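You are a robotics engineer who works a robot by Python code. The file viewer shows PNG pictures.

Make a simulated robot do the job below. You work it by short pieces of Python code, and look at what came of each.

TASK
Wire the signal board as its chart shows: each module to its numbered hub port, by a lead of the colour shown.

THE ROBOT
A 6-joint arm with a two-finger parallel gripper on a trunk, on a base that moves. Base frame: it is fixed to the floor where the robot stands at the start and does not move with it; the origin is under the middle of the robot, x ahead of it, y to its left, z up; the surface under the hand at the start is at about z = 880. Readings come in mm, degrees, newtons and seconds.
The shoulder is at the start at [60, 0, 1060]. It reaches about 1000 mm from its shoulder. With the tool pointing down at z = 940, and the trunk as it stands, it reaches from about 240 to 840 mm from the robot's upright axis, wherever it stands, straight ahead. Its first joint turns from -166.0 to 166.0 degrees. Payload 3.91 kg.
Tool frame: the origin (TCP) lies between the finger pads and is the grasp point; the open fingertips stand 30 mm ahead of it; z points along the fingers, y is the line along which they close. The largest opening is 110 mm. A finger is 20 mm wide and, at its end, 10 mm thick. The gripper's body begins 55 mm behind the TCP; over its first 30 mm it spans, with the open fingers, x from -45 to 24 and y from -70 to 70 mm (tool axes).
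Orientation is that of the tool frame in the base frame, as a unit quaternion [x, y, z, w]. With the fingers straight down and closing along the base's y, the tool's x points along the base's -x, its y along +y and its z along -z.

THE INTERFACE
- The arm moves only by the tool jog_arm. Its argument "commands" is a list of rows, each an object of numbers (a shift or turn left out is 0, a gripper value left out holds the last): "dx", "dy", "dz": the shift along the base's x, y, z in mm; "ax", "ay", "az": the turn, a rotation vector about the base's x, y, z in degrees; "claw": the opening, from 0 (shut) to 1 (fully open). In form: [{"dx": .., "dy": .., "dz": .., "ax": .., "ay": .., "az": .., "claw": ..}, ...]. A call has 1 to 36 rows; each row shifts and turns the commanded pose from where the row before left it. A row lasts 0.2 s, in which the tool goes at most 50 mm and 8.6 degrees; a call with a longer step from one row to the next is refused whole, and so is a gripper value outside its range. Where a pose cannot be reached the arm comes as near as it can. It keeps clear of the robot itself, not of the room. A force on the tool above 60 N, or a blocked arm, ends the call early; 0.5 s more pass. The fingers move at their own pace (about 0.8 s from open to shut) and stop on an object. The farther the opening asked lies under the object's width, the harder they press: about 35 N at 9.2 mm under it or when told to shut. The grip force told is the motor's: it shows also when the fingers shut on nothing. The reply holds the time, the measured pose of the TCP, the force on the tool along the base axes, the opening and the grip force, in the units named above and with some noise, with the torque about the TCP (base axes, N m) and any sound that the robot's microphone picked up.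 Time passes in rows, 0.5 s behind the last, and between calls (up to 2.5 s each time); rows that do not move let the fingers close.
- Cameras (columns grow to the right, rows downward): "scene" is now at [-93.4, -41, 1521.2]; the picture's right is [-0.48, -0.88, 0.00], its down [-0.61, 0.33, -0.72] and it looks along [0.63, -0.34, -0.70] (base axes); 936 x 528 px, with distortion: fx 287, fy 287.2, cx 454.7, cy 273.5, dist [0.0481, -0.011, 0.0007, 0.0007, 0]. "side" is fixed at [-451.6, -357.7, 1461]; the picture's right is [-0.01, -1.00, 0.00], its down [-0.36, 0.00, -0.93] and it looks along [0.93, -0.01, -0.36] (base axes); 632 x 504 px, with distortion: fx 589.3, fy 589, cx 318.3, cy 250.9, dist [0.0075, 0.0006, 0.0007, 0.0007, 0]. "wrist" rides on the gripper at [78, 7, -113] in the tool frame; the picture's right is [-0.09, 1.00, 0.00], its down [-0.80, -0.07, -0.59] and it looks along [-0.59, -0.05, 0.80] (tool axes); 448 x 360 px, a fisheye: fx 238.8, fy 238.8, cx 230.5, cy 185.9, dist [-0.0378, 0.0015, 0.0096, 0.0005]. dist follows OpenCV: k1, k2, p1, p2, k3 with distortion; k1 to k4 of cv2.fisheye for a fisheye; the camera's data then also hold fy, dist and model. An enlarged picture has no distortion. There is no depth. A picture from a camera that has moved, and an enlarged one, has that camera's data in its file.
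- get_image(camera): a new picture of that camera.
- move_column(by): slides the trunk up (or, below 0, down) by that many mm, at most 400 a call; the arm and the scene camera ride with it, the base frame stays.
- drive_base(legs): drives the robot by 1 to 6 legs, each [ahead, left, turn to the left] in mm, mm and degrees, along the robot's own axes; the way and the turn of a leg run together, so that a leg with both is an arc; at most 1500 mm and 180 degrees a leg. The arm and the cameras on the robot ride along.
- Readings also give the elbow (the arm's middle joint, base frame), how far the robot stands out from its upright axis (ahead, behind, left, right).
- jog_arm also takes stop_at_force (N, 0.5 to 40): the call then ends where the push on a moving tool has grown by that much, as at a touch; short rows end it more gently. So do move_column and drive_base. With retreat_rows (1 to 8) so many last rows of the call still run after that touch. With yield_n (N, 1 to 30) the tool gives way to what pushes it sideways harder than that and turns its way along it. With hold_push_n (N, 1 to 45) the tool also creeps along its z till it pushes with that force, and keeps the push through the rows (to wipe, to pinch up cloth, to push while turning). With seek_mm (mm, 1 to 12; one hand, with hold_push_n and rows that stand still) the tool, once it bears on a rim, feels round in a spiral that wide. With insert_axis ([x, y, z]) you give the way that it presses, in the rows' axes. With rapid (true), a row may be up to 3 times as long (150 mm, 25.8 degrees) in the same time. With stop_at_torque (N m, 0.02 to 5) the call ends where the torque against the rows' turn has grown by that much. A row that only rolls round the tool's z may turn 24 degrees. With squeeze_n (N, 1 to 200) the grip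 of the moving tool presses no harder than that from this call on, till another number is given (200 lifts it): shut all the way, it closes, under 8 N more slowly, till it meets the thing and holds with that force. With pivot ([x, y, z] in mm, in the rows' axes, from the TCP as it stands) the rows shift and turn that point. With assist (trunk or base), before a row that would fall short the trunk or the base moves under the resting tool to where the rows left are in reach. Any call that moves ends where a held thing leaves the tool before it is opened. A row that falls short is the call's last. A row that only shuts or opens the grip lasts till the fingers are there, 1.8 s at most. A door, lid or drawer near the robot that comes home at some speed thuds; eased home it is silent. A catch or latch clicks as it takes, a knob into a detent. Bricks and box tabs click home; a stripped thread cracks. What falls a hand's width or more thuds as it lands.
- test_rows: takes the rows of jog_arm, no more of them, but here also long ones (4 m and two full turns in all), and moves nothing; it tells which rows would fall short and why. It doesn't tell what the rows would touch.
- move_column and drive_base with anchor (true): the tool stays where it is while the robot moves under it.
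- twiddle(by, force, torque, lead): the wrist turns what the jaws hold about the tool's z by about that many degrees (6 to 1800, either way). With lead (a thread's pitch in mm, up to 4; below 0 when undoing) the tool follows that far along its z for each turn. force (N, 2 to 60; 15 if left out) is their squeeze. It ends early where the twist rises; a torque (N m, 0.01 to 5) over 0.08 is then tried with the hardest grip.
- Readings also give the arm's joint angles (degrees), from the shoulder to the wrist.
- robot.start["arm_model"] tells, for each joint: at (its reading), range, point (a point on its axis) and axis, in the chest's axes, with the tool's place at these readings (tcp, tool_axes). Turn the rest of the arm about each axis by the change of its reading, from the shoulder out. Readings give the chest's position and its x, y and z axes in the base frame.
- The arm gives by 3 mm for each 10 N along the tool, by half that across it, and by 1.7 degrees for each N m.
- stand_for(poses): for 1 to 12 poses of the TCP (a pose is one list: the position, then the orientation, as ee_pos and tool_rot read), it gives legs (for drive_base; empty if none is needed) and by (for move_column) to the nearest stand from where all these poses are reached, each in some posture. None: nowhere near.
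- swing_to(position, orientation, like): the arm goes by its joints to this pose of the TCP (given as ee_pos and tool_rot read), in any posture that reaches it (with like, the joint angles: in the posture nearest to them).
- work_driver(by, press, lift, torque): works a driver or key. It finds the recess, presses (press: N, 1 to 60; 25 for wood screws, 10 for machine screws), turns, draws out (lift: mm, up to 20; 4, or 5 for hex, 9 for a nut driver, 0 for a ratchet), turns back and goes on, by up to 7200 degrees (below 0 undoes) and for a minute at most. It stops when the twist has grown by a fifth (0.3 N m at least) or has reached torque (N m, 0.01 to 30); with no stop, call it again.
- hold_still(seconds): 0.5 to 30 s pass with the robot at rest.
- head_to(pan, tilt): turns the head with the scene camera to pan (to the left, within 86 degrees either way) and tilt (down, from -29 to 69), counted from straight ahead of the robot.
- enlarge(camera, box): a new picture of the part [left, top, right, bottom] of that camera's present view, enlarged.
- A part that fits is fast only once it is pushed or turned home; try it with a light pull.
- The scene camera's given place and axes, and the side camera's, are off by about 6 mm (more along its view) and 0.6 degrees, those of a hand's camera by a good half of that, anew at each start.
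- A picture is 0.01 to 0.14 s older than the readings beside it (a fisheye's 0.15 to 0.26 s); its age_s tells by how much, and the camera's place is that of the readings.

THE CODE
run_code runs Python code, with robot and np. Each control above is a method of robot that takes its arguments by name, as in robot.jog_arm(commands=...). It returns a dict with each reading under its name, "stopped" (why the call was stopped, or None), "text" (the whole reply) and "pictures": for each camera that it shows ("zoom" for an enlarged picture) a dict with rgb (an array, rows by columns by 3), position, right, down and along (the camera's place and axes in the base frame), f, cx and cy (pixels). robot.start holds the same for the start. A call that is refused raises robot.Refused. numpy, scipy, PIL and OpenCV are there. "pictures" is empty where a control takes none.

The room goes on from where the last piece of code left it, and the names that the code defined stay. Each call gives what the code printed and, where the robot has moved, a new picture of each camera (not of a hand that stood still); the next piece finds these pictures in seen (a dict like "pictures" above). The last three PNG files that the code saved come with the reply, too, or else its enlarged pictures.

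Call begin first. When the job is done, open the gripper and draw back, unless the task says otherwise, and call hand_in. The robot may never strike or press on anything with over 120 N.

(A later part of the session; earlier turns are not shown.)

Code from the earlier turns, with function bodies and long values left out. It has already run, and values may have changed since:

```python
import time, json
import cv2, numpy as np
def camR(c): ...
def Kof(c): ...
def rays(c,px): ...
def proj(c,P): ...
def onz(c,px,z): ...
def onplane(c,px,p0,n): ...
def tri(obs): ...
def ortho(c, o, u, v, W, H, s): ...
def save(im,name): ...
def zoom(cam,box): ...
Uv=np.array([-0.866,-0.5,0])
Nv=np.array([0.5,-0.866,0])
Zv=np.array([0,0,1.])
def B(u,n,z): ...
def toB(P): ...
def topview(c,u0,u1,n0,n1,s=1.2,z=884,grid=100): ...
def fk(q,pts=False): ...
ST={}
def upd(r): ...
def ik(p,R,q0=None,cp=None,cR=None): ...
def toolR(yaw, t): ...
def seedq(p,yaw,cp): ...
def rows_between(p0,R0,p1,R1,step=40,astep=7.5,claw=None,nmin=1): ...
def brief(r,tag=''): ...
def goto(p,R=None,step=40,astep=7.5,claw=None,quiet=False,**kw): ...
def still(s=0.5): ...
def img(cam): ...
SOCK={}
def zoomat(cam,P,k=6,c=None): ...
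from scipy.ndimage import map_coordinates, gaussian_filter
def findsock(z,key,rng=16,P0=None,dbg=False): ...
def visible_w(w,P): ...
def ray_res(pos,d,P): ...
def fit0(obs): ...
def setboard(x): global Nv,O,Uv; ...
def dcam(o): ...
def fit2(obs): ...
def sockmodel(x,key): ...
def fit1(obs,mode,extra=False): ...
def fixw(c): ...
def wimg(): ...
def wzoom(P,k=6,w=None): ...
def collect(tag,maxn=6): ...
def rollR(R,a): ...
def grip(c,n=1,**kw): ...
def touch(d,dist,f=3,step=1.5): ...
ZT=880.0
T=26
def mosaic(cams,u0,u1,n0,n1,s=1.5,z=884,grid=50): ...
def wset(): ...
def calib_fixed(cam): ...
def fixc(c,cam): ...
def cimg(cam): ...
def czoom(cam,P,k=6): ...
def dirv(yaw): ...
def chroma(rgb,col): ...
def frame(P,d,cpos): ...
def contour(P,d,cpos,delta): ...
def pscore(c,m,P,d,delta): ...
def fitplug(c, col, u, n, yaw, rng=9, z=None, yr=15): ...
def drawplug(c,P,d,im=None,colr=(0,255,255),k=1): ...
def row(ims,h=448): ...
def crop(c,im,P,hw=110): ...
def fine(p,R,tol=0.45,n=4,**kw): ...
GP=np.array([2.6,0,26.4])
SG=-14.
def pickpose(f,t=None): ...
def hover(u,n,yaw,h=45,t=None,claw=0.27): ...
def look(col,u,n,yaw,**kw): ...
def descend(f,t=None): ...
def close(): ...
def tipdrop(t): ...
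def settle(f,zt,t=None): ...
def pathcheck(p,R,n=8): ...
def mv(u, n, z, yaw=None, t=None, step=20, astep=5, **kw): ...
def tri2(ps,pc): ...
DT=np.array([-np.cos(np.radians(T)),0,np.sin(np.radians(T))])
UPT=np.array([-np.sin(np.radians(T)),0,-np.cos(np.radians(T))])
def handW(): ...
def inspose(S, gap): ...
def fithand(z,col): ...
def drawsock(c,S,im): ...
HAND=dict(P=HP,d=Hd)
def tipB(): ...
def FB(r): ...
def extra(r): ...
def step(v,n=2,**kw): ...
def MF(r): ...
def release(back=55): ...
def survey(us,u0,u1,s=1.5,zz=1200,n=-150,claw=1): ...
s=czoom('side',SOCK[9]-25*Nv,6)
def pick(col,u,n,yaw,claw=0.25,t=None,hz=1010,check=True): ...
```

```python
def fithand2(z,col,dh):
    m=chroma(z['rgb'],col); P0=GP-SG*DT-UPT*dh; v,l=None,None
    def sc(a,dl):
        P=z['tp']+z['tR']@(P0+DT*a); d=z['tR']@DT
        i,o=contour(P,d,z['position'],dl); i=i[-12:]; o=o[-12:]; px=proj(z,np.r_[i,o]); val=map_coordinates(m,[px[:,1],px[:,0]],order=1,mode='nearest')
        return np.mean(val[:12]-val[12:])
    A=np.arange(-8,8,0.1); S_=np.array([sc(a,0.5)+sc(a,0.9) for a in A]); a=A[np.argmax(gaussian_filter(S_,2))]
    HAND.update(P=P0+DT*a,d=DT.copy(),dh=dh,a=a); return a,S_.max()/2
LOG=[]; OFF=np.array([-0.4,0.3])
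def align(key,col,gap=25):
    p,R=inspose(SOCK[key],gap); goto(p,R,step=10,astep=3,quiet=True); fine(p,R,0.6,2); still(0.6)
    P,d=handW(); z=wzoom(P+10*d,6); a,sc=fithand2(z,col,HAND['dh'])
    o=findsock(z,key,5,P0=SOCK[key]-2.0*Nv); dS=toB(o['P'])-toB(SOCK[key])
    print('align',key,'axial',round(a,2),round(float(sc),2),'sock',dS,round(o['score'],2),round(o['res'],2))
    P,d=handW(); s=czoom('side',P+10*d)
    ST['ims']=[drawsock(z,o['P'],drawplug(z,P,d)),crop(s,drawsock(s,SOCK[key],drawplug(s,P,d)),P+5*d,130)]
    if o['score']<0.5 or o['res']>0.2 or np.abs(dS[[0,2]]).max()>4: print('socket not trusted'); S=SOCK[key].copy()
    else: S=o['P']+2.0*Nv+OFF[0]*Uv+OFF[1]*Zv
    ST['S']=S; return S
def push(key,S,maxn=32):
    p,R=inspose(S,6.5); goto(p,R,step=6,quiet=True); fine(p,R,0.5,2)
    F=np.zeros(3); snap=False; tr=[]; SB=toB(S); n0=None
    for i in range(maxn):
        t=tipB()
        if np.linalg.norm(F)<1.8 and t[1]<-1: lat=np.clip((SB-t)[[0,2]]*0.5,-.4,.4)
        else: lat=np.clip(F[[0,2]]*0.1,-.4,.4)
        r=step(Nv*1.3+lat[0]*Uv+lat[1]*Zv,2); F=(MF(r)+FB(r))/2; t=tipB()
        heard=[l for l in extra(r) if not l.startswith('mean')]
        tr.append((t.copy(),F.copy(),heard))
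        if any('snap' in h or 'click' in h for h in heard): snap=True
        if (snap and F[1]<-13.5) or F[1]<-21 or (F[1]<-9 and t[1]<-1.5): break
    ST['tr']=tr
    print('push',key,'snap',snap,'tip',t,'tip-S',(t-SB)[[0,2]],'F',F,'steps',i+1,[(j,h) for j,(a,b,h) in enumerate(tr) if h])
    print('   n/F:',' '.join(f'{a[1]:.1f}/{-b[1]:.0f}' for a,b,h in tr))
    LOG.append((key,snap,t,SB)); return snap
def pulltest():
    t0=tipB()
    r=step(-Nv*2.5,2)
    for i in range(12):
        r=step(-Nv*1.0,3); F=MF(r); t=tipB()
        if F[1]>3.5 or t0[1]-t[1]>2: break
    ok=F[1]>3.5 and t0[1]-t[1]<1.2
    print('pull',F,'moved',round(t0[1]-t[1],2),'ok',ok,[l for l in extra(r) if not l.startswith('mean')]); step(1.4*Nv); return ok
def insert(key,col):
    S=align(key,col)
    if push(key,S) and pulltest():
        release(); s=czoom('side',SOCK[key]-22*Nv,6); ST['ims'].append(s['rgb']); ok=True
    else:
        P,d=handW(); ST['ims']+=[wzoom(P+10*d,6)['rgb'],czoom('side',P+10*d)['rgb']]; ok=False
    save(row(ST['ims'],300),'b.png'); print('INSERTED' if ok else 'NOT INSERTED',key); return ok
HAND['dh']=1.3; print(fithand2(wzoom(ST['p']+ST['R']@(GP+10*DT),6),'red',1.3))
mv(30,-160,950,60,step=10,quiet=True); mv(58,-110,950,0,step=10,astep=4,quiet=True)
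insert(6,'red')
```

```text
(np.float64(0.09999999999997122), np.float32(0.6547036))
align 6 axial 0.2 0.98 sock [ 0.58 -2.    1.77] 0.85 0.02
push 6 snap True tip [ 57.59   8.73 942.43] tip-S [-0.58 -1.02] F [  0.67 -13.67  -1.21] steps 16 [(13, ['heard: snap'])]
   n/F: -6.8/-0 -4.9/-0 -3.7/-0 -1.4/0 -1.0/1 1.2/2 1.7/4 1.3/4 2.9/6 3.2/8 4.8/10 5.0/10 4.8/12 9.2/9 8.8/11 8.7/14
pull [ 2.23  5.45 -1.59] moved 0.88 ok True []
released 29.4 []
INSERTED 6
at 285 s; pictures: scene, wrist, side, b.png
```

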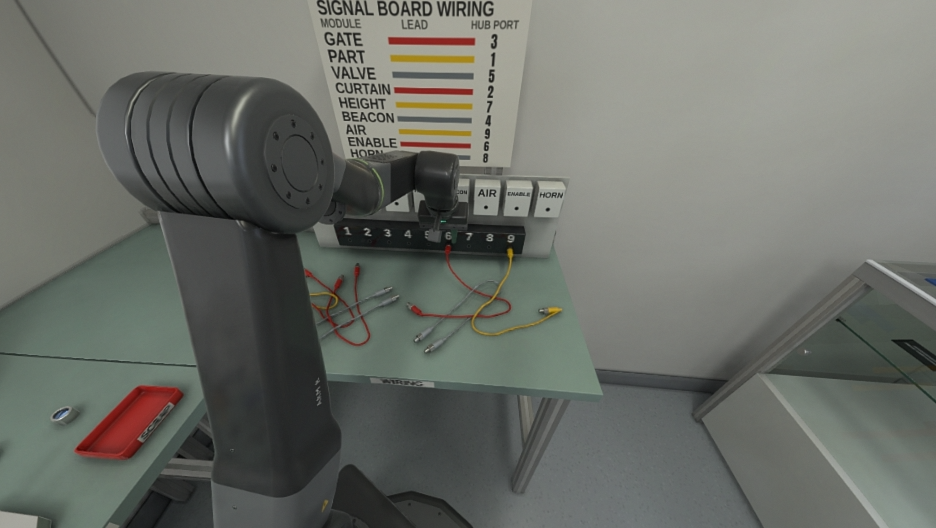

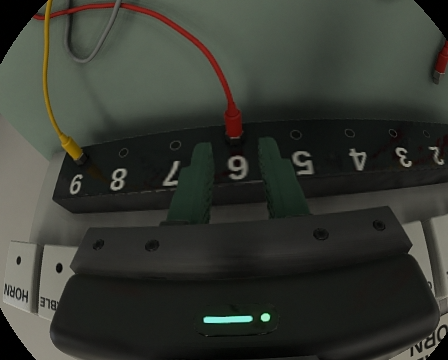

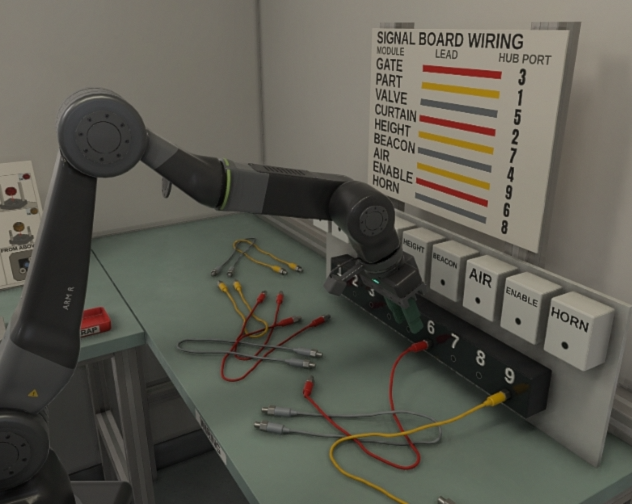

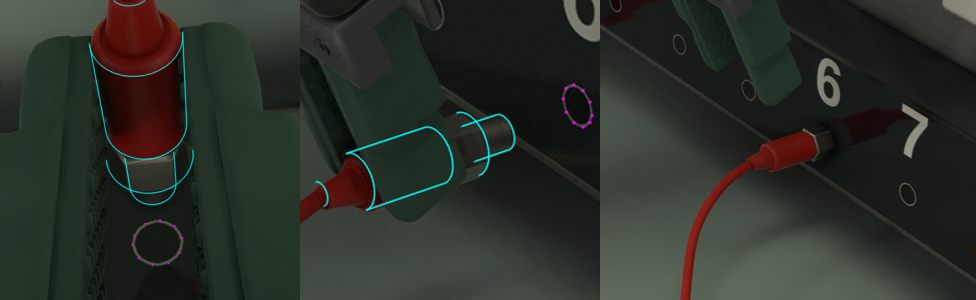

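```python
def pick(col,u,n,yaw,claw=0.25,t=None,hz=1010):
    tt=T if t is None else t
    R=toolR(yaw,tt)
    p=B(u,n,hz)-R@GP; q,e=pathcheck(p,R,12)
    if e>1.5: raise RuntimeError(f'reach {q} {e}')
    goto(p,R,quiet=True,claw=claw,step=30)
    hover(u,n,yaw,40,t,claw); f=look(col,u,n,yaw)
    if f['score']<0.35: save(f['im'],'a.png'); raise RuntimeError('poor fit')
    if abs(f['yaw']-yaw)>5 or np.hypot(f['u']-u,f['n']-n)>5:
        hover(f['u'],f['n'],f['yaw'],35,t,claw); f=look(col,f['u'],f['n'],f['yaw'],rng=3)
    ST['f']=f
    f['P']=f['P']-1.0*f['d']
    zt=descend(f,t)
    if zt>ZT+tipdrop(tt)+2.8:
        save(row([f['im'],wzoom(f['P'],4)['rgb']]),'a.png'); raise RuntimeError('touched high')
    return finish_pick(f,min(zt,ZT+tipdrop(tt)+1.4),t)
def finish_pick(f,zt,t=None):
    g=settle(f,zt,t)
    if ST['p'][2]-zt>1.8: step(-Zv*(ST['p'][2]-zt-1.0))
    r=close(); dh=ST['p'][2]-zt-1.0
    goto(ST['p']+25*Zv,step=6,quiet=True); still()
    z=wzoom(ST['p']+ST['R']@(GP+10*DT),6); ims=[f['im'],g['im']]
    if t is None:
        print('in hand dh',round(dh,2),np.array(fithand2(z,f['col'],dh)),'gap',ST['r']['finger_gap']); ims.append(drawplug(z,*handW()))
    else: ims.append(z['rgb'])
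    save(row(ims,300),'a.png'); return g
OFF=np.array([-0.6,0.])
mv(40,-130,1030,0,quiet=True)
g=pick('grey',-82,-180,-46)
```

```text
plug grey [ -81.79 -186.07  -46.79    0.48]
plug grey [ -82.2  -186.23  -47.24    0.48]
touch z 911.7 True want 912.2679278039495 err [ 2.26 -0.76]
settle [ -82.14 -186.34  -48.64    0.25] shift [-1.32  0.88  0.82]
closed B [ -90.77 -193.8   912.  ] F(u,n,z) [-0.22 -0.57 -0.2 ] gap 12.2 grip 35.4 q [ 39.7  27.  105.  -36.   43.9  94. ] stop None
in hand dh -0.7 [-0.9   0.33] gap 12.2
at 304 s; pictures: scene, wrist, side, a.png
```

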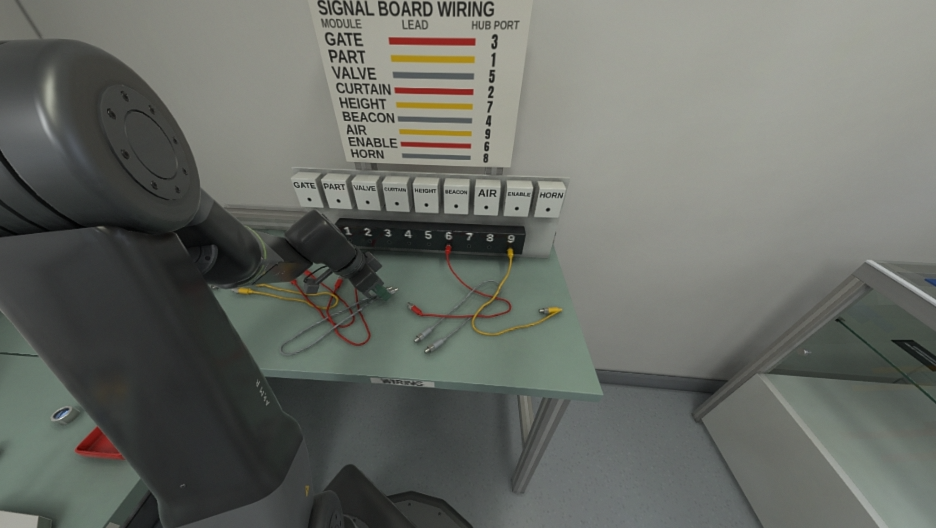

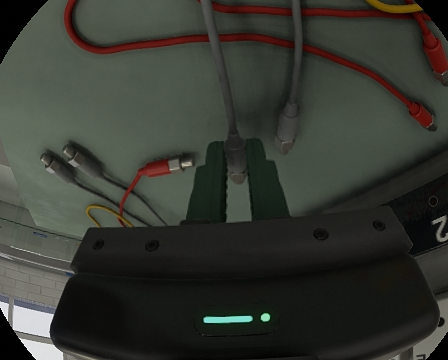

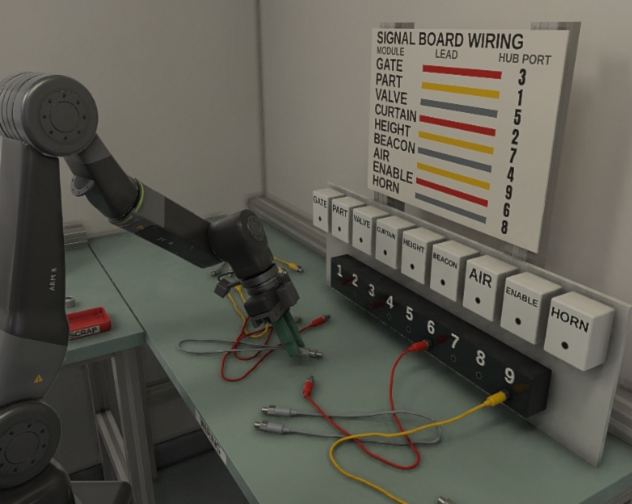

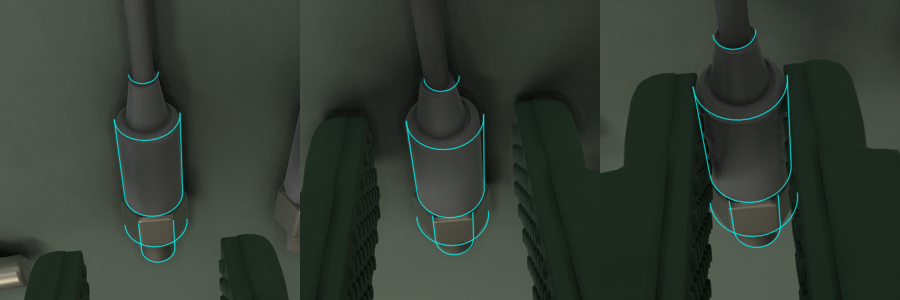

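```python
mv(-60,-180,1060,-30,step=10,quiet=True); mv(130,-150,1080,0,step=12,astep=4,quiet=True); mv(174,-105,965,0,step=10,quiet=True)
if insert(8,'grey'):
    mv(160,-140,1080,0,20,quiet=True); save(survey([60],-300,420),'top.png')
```

```text
align 8 axial -0.9 0.4 sock [ 0.04 -2.    0.93] 0.85 0.03
push 8 snap True tip [174.63   9.29 942.57] tip-S [1.22 0.27] F [  0.07 -15.48  -0.2 ] steps 16 [(11, ['heard: snap'])]
   n/F: -5.7/0 -4.7/0 -4.3/-0 -2.8/-0 -0.9/1 -0.4/3 0.6/4 2.1/5 2.6/6 2.7/9 3.3/10 5.8/9 7.8/9 9.2/9 9.3/13 9.3/15
pull [ 1.34  3.67 -1.1 ] moved 0.02 ok True []
released 29.2 []
INSERTED 8
at 346 s; pictures: scene, wrist, side, b.png, top.png
```

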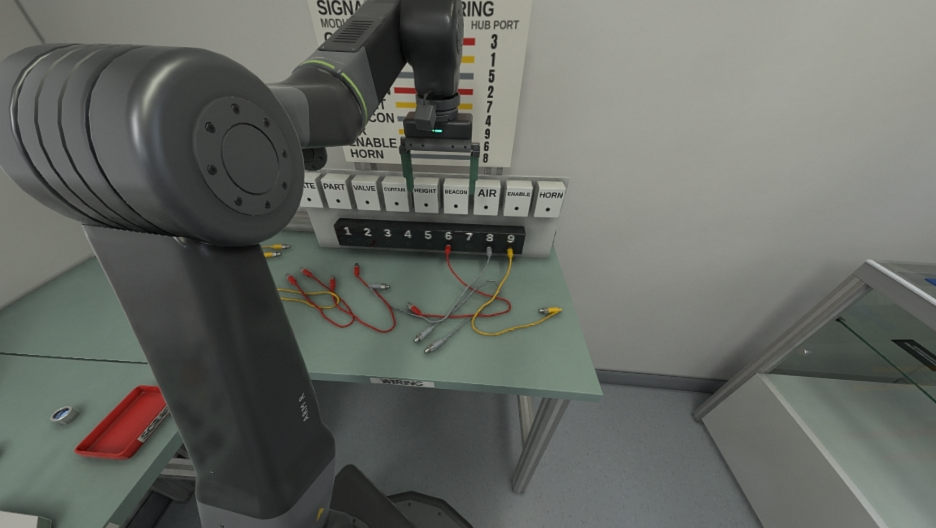

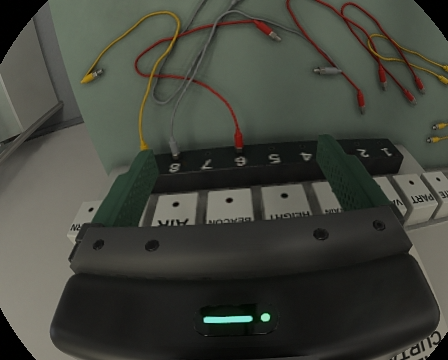

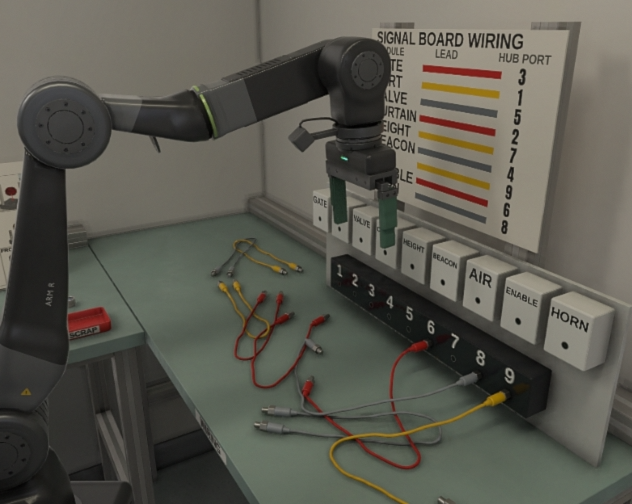

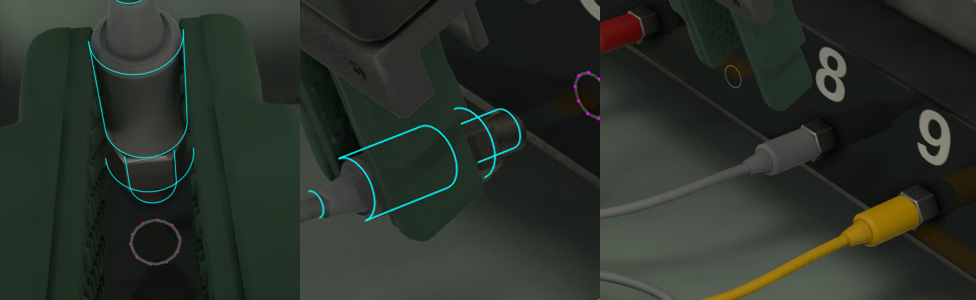

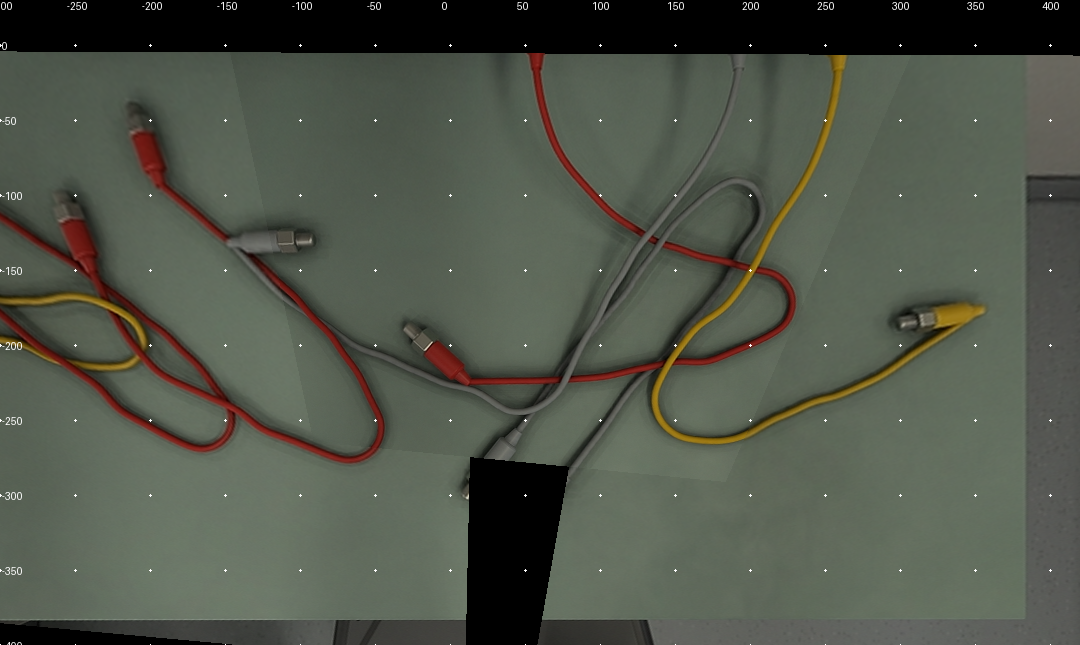

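```python
def closeup(u,n,h=170,rng=130,s=3.2,yaw=0):
    R=toolR(yaw,0); p=B(u,n,ZT+h)+dirv(yaw)*45
    goto(p,R,quiet=True,claw=1,step=30); still(0.5); cs=[]
    for b in ([60,0,190,130],[165,0,295,130],[270,0,400,130],[165,70,295,200]):
        z=zoom('wrist',b); z['cam']='wrist'; z['amax']=24 if b[1]==0 else 40; cs.append(fixw(z))
    return mosaic(cs,u-rng*1.25,u+rng*1.25,n-rng*0.85,n+rng*0.85,s)
save(closeup(-170,-165),'top.png')
```

```text
at 349 s; pictures: scene, wrist, side, top.png
```

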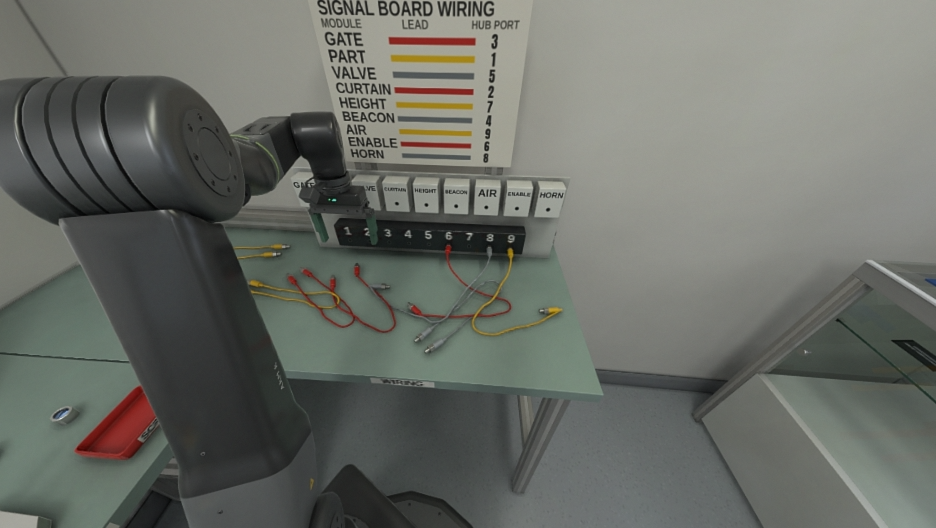

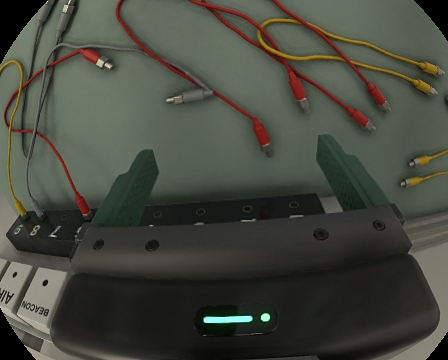

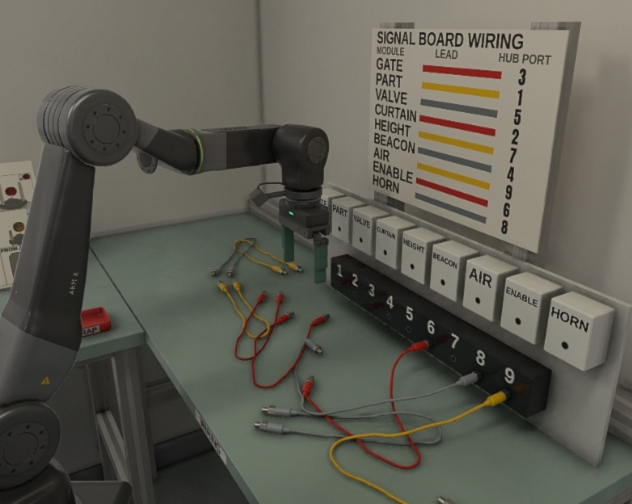

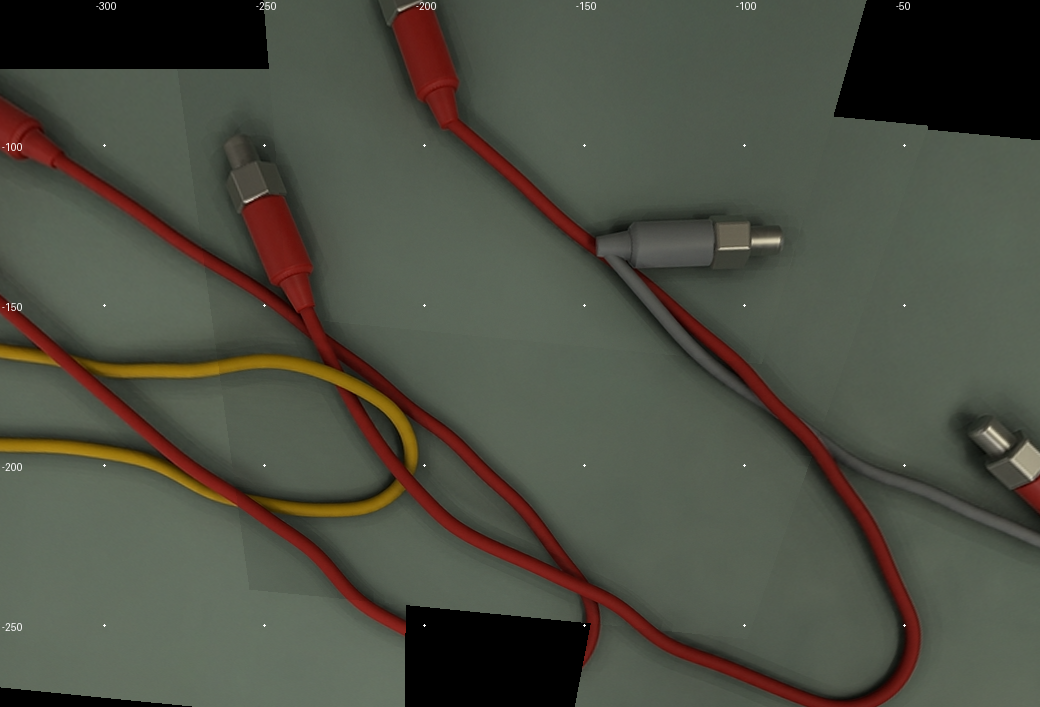

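```python
def vgrab(col,u,n,yaw,s,t=0,claw=0.24,hz=1010,fit=True):
    # plain grip for shifting: finger middle at axial place s (0 = body/nut joint)
    R=toolR(yaw,t); TIP=np.array([0,0,30.])
    p=B(u,n,hz)-R@TIP; q,e=pathcheck(p,R,12)
    if e>1.5: raise RuntimeError(f'reach {q} {e}')
    goto(p,R,quiet=True,claw=claw,step=30)
    p=B(u,n,ZT+45)-R@TIP; goto(p,R,quiet=True,step=20); still(0.5)
    f=look(col,u,n,yaw,rng=6)
    R=toolR(f['yaw'],t); c=f['P']+f['d']*s; c[2]=ZT+18; p=c-R@TIP
    goto(p,R,quiet=True,step=10); fine(p,R,0.6,3)
    r=touch(-Zv,22,3.5); zt=ST['p'][2]; print('touch',zt-tipdrop(t)); step(1.2*Zv)
    z=wzoom(f['P'],4); f['im2']=z['rgb']
    if zt-tipdrop(t)>ZT+3: save(row([f['im'],f['im2']],300),'a.png'); raise RuntimeError('touched high')
    close(); f['Pt']=ST['R'].T@(f['P']-ST['p']); f['z0']=ST['p'][2]; f['t']=t
    save(row([f['im'],f['im2'],wzoom(f['P'],4)['rgb']],300),'a.png'); return f
def vmove(f,u,n,h,yaw,step=10,astep=4,**kw):
    # put the body's middle over (u,n), h above its lying height
    R=toolR(yaw,f['t']); p=B(u,n,0)+12*dirv(yaw)-R@f['Pt']; p[2]=f['z0']+h
    q,e=pathcheck(p,R)
    if e>1.5: raise RuntimeError(f'reach {q} {e}')
    return goto(p,R,step=step,astep=astep,quiet=True,**kw)
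def putdown(f,claw=0.24):
    r=touch(-Zv,ST['p'][2]-f['z0']+2,3); print('down at',ST['p'][2]-f['z0'],bool(r['stopped']))
    upd(robot.jog_arm(commands=[dict(claw=claw)])); upd(robot.jog_arm(commands=[dict(claw=claw)]*2))
    goto(ST['p']+50*Zv,step=8,quiet=True)
f=vgrab('grey',-123,-130,-89,7,t=0,claw=0.235)
vmove(f,-123,-130,28,-89,step=6)
vmove(f,-150,-125,30,0); vmove(f,-165,-160,30,55); vmove(f,-135,-200,22,75); still()
P=ST['p']+ST['R']@f['Pt']
save(row([wzoom(P,2)['rgb'],czoom('side',P,4)['rgb']]),'b.png')
```

```text
plug grey [-123.61 -131.23  -87.46    0.38]
touch 880.4
closed B [-103.9  -130.21  911.2 ] F(u,n,z) [-0.4   0.12 -0.4 ] gap 14.9 grip 34.8 q [48.4 36.9 78.1 -0.5 65.1 98.8] stop None
at 375 s; pictures: scene, wrist, side, a.png, b.png
```

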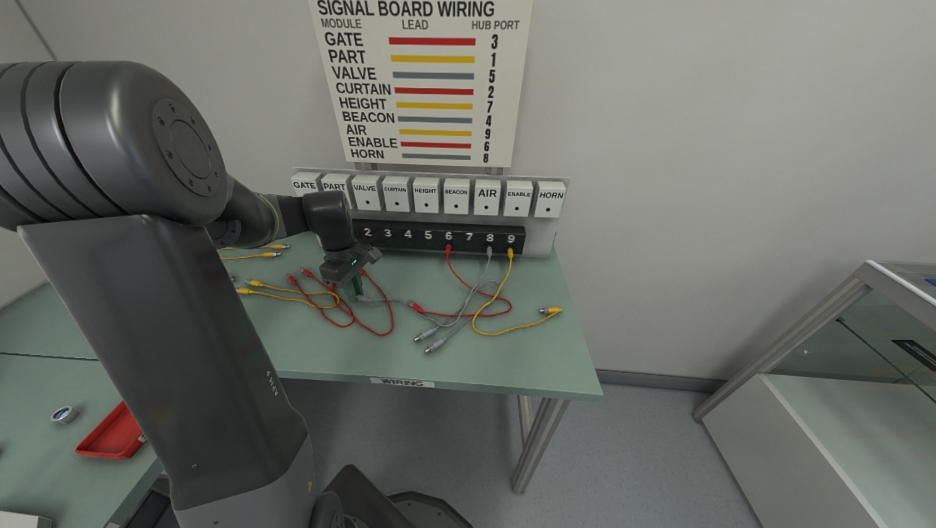

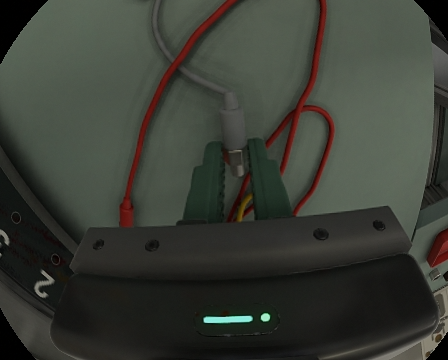

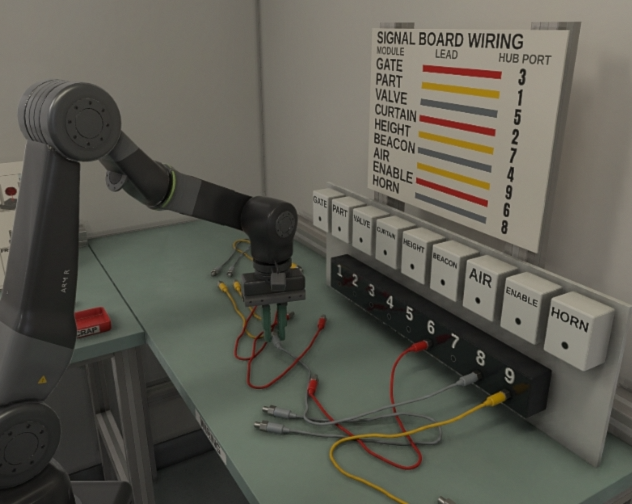

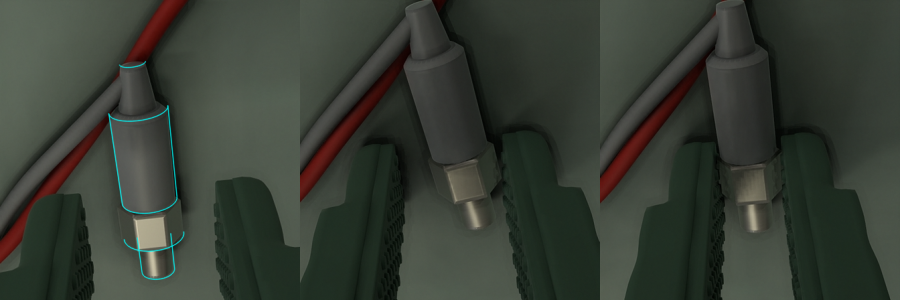

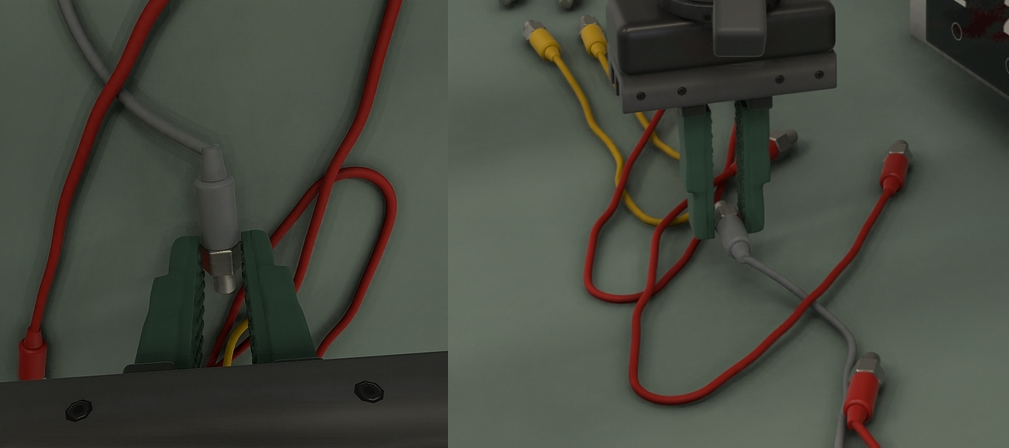

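```python
vmove(f,-122,-195,14,75,step=6); putdown(f)
save(closeup(-150,-165,rng=140,s=2.6),'top.png')
```

```text
down at 1.0 True
at 385 s; pictures: scene, wrist, side, top.png
```

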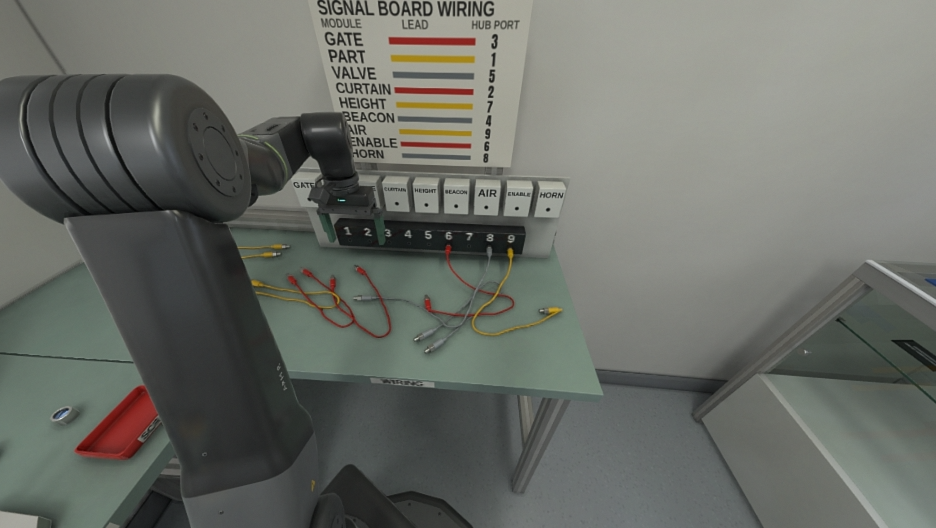

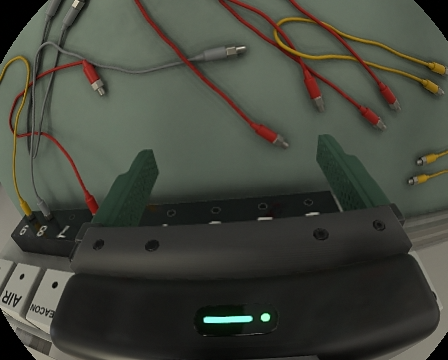

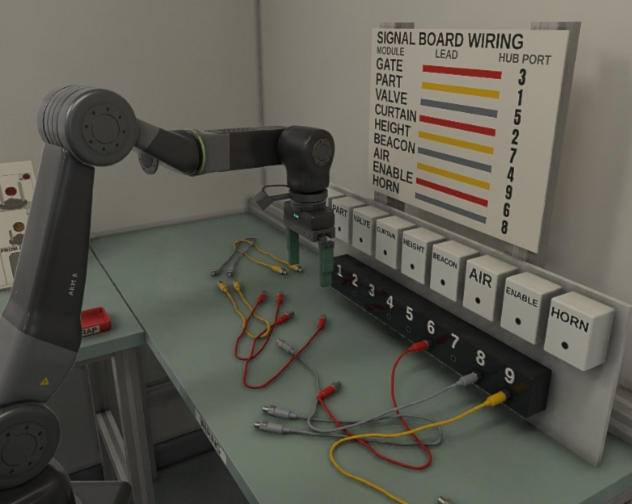

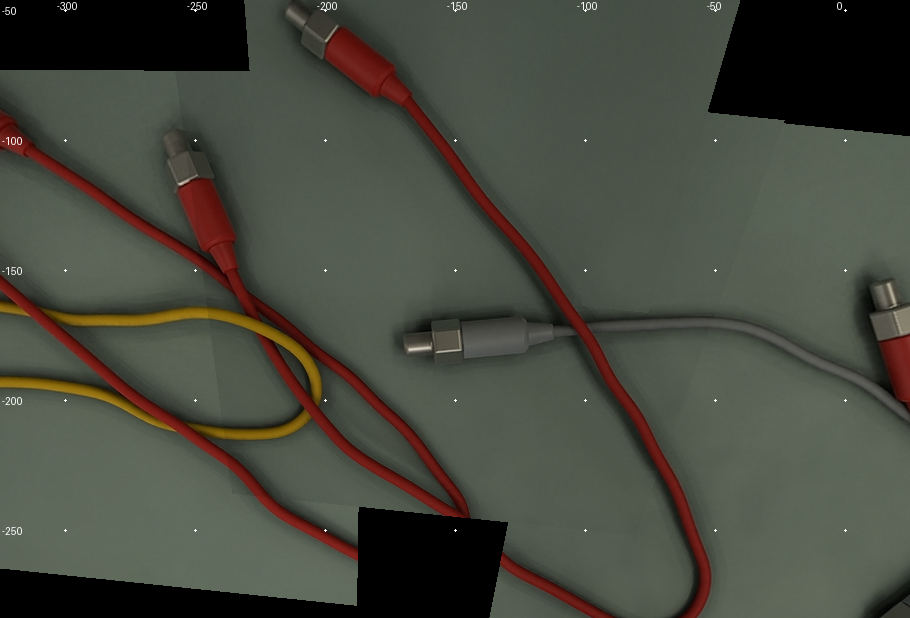

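```python
g=pick('red',-186,-69,52,hz=1000)
z0=ST['p'][2]-25
mv(-170,-120,1010,52,step=10,quiet=True)
mv(-120,-260,1080,70,step=10,quiet=True)
mv(-130,-320,1030,90,step=10,quiet=True)
mv(-230,-335,910,95,step=10,quiet=True); still()
save(czoom('side',B(-150,-280,890),3)['rgb'],'b.png')
```

```text
plug red [-185.84  -71.76   51.88    0.98]
touch z 911.6 True want 912.2679278039495 err [1.75 1.05]
settle [-184.34  -72.76   51.82    0.77] shift [-1.07  0.64 -0.28]
closed B [-176.84  -79.06  911.7 ] F(u,n,z) [ 0.3   0.52 -0.3 ] gap 12.6 grip 35.1 q [ 49.   37.4  76.6  22.8  48.1 -53.5] stop None
in hand dh -0.9 [-2.3   0.81] gap 12.6
at 414 s; pictures: scene, wrist, side, a.png, b.png
```

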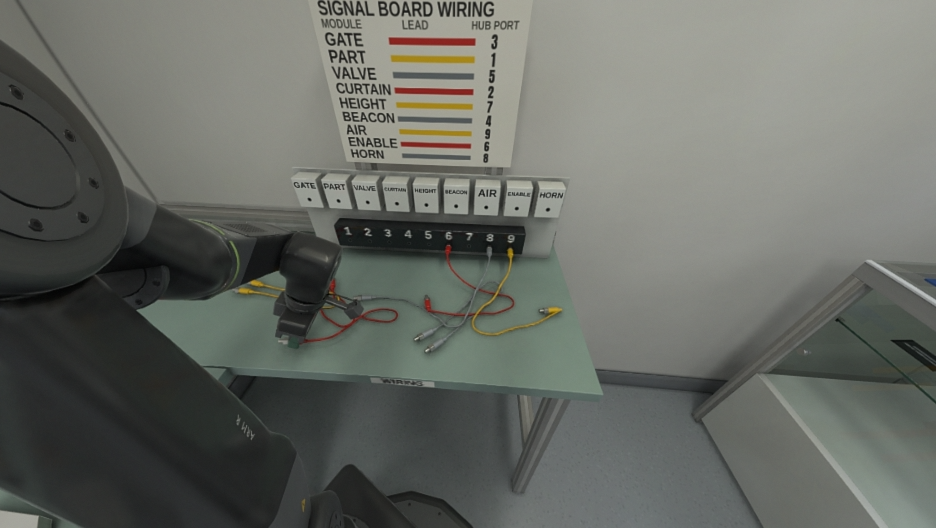

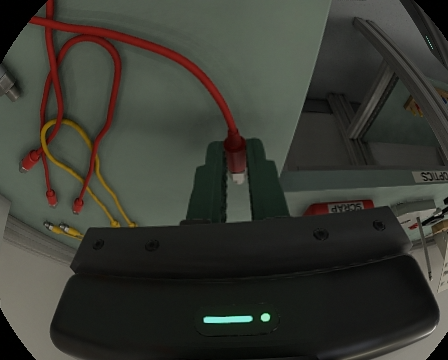

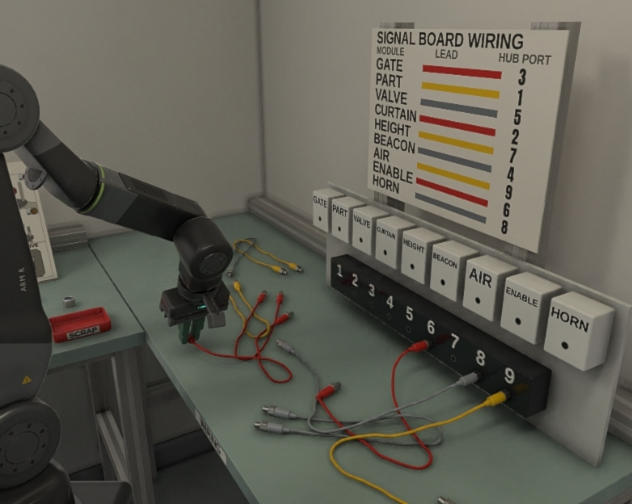

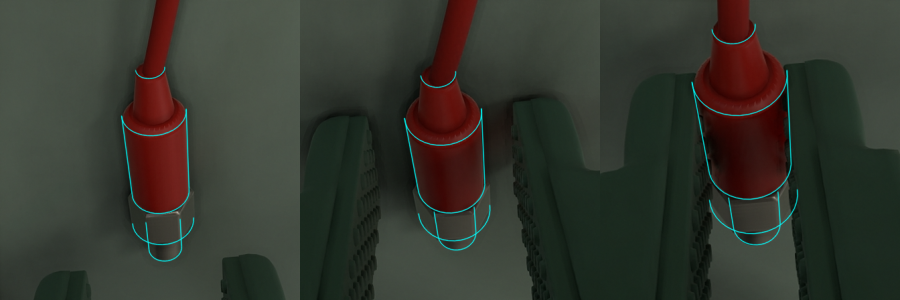

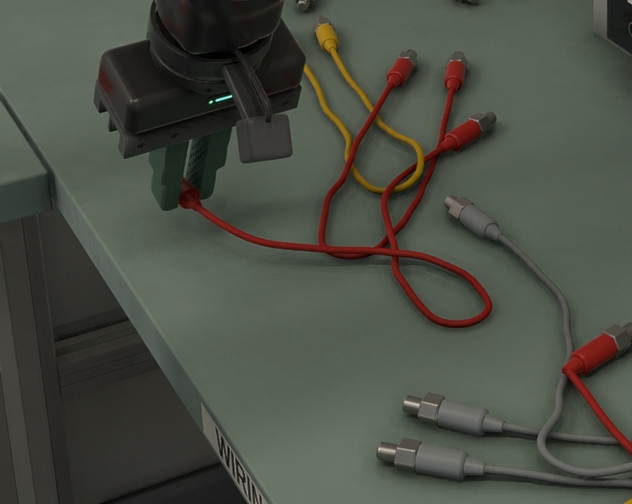

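```python
def laydown(claw=0.25):
    r=touch(-Zv,ST['p'][2]-908,3); print('down at',ST['p'][2],bool(r['stopped']))
    upd(robot.jog_arm(commands=[dict(claw=claw)])); upd(robot.jog_arm(commands=[dict(claw=claw)]*2))
    goto(ST['p']+60*Zv,step=8,quiet=True)
mv(-270,-305,905,75,step=8,quiet=True); laydown()
goto(ST['p']+50*Zv,quiet=True)
g=pick('grey',-135,-176,93)
save(czoom('side',B(0,-200,890),3.5)['rgb'],'b.png')
```

```text
down at 911.2 True
plug grey [-135.71 -175.43   97.55    0.46]
touch z 911.7 True want 912.2679278039495 err [-0.17  0.29]
settle [-132.85 -175.47   98.61    0.32] shift [-1.49  0.32  0.32]
closed B [-121.82 -174.19  912.  ] F(u,n,z) [ 0.61  0.45 -0.3 ] gap 12.4 grip 35.3 q [  57.    34.3   81.1   27.5   69.7 -106.5] stop None
in hand dh -0.7 [1.6  0.41] gap 12.4
at 439 s; pictures: scene, wrist, side, a.png, b.png
```

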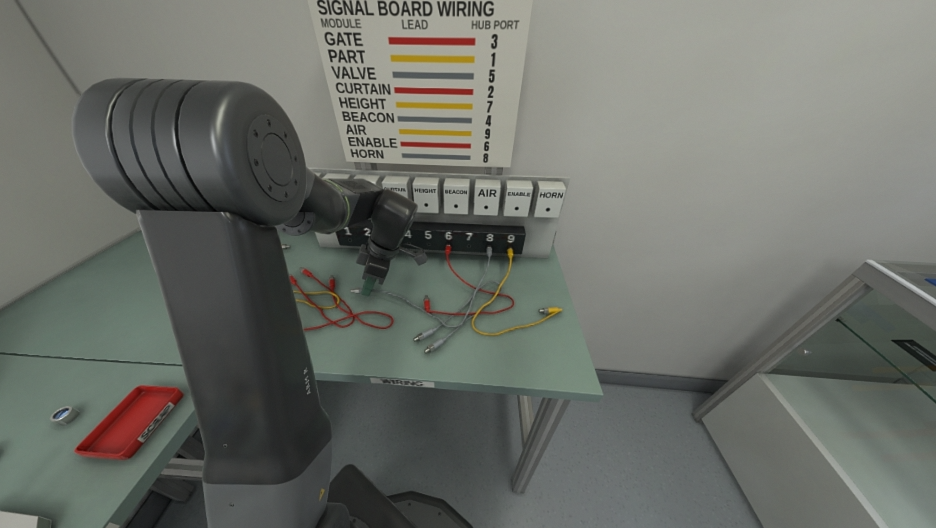

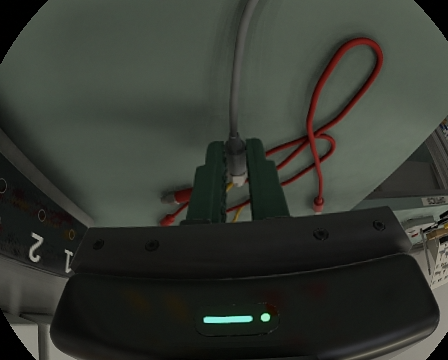

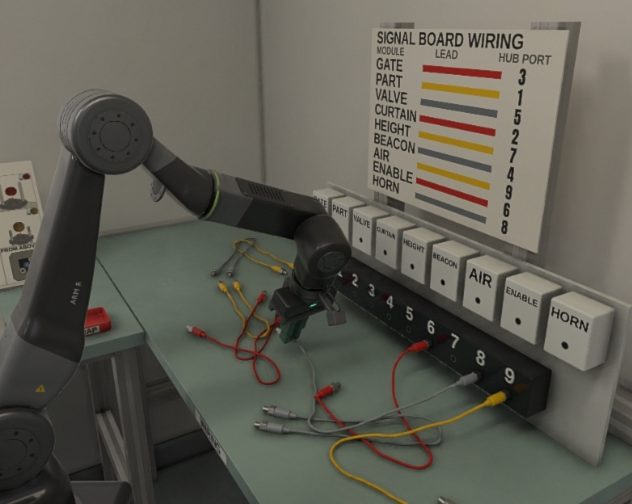

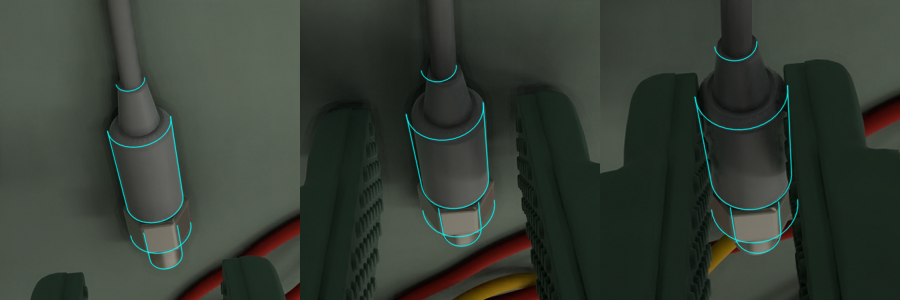

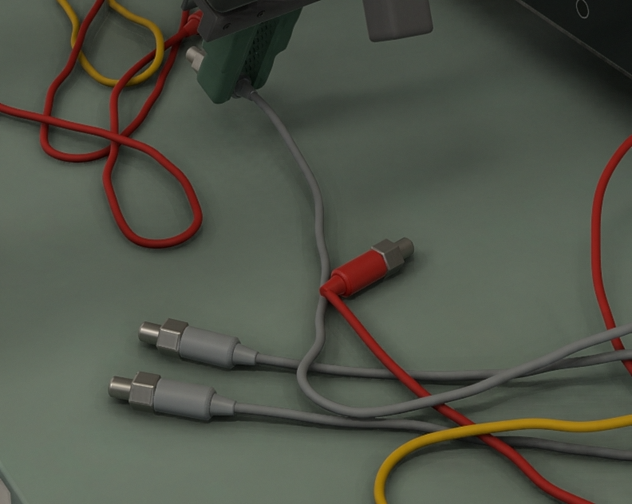

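```python
mv(-110,-240,925,100,step=6,quiet=True); mv(-70,-290,960,100,step=6,quiet=True)
a=czoom('side',B(0,-220,900),3)['rgb']
mv(-20,-270,1100,70,step=10,quiet=True)
b=czoom('side',B(30,-220,930),3)['rgb']
mv(150,-200,1170,10,step=12,astep=4,quiet=True); mv(290,-130,1110,0,step=10,quiet=True); still()
save(row([a,b,czoom('side',B(200,-150,950),2)['rgb']],330),'a.png')
```

```text
at 457 s; pictures: scene, wrist, side, a.png
```

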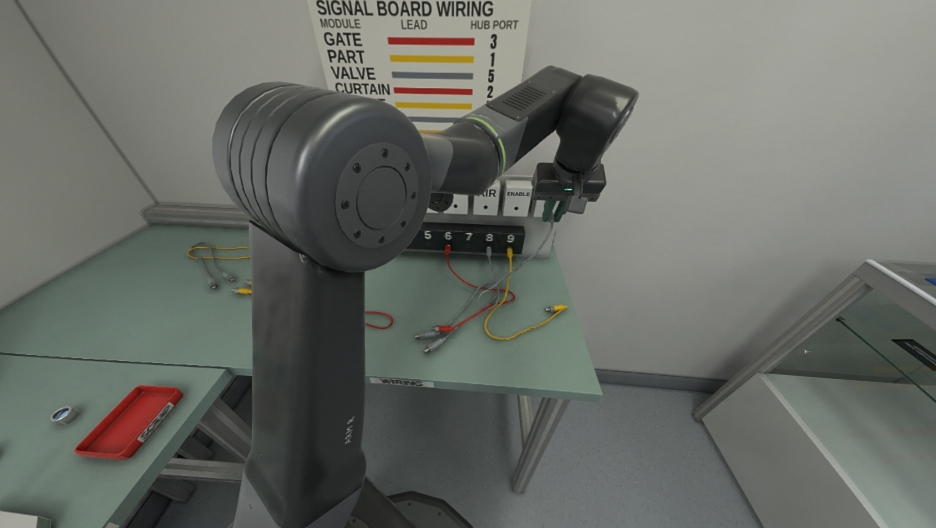

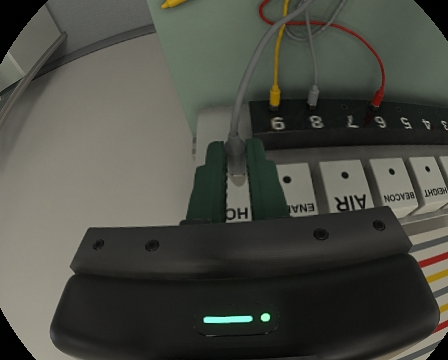

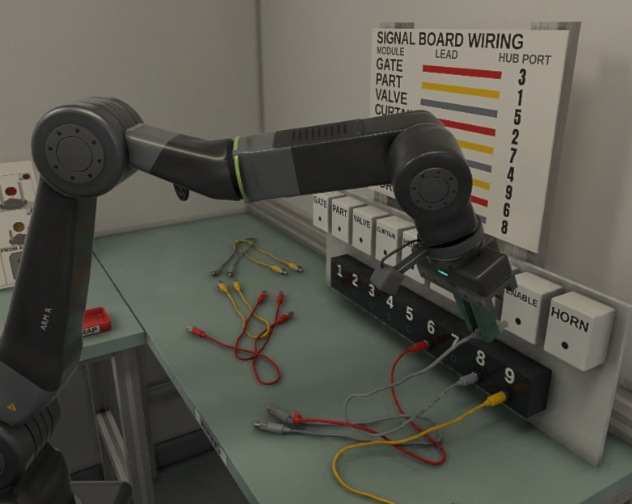

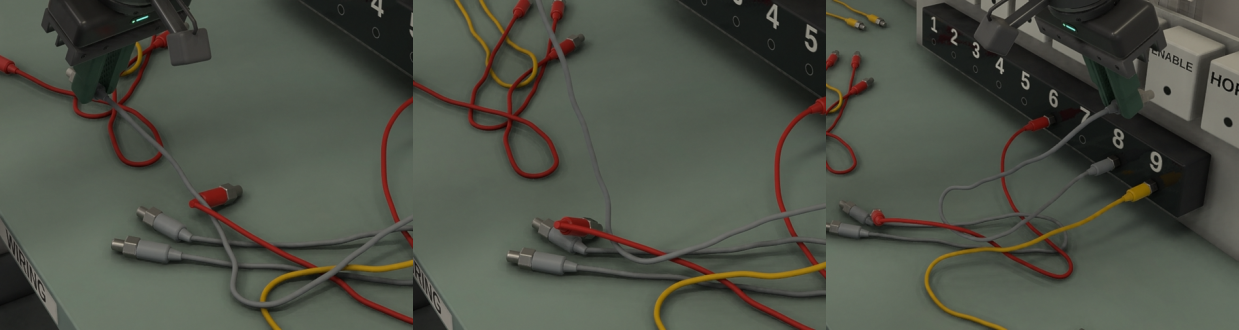

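```python
mv(312,-100,1070,0,step=10,quiet=True)
if insert('HORN','grey'):
    mv(280,-190,1170,0,20,quiet=True); save(closeup(130,-245,h=220,rng=150,s=2.6),'top.png')
```

```text
align HORN axial 1.5 0.32 sock [ 0.43 -2.    1.46] 0.92 0.02
push HORN snap False tip [ 310.95   -3.56 1065.75] tip-S [-0.5  -0.14] F [-1.29 -9.47  0.33] steps 5 []
   n/F: -4.9/0 -3.0/1 -3.7/2 -3.6/4 -3.6/9
NOT INSERTED HORN
at 467 s; pictures: scene, wrist, side, b.png
```

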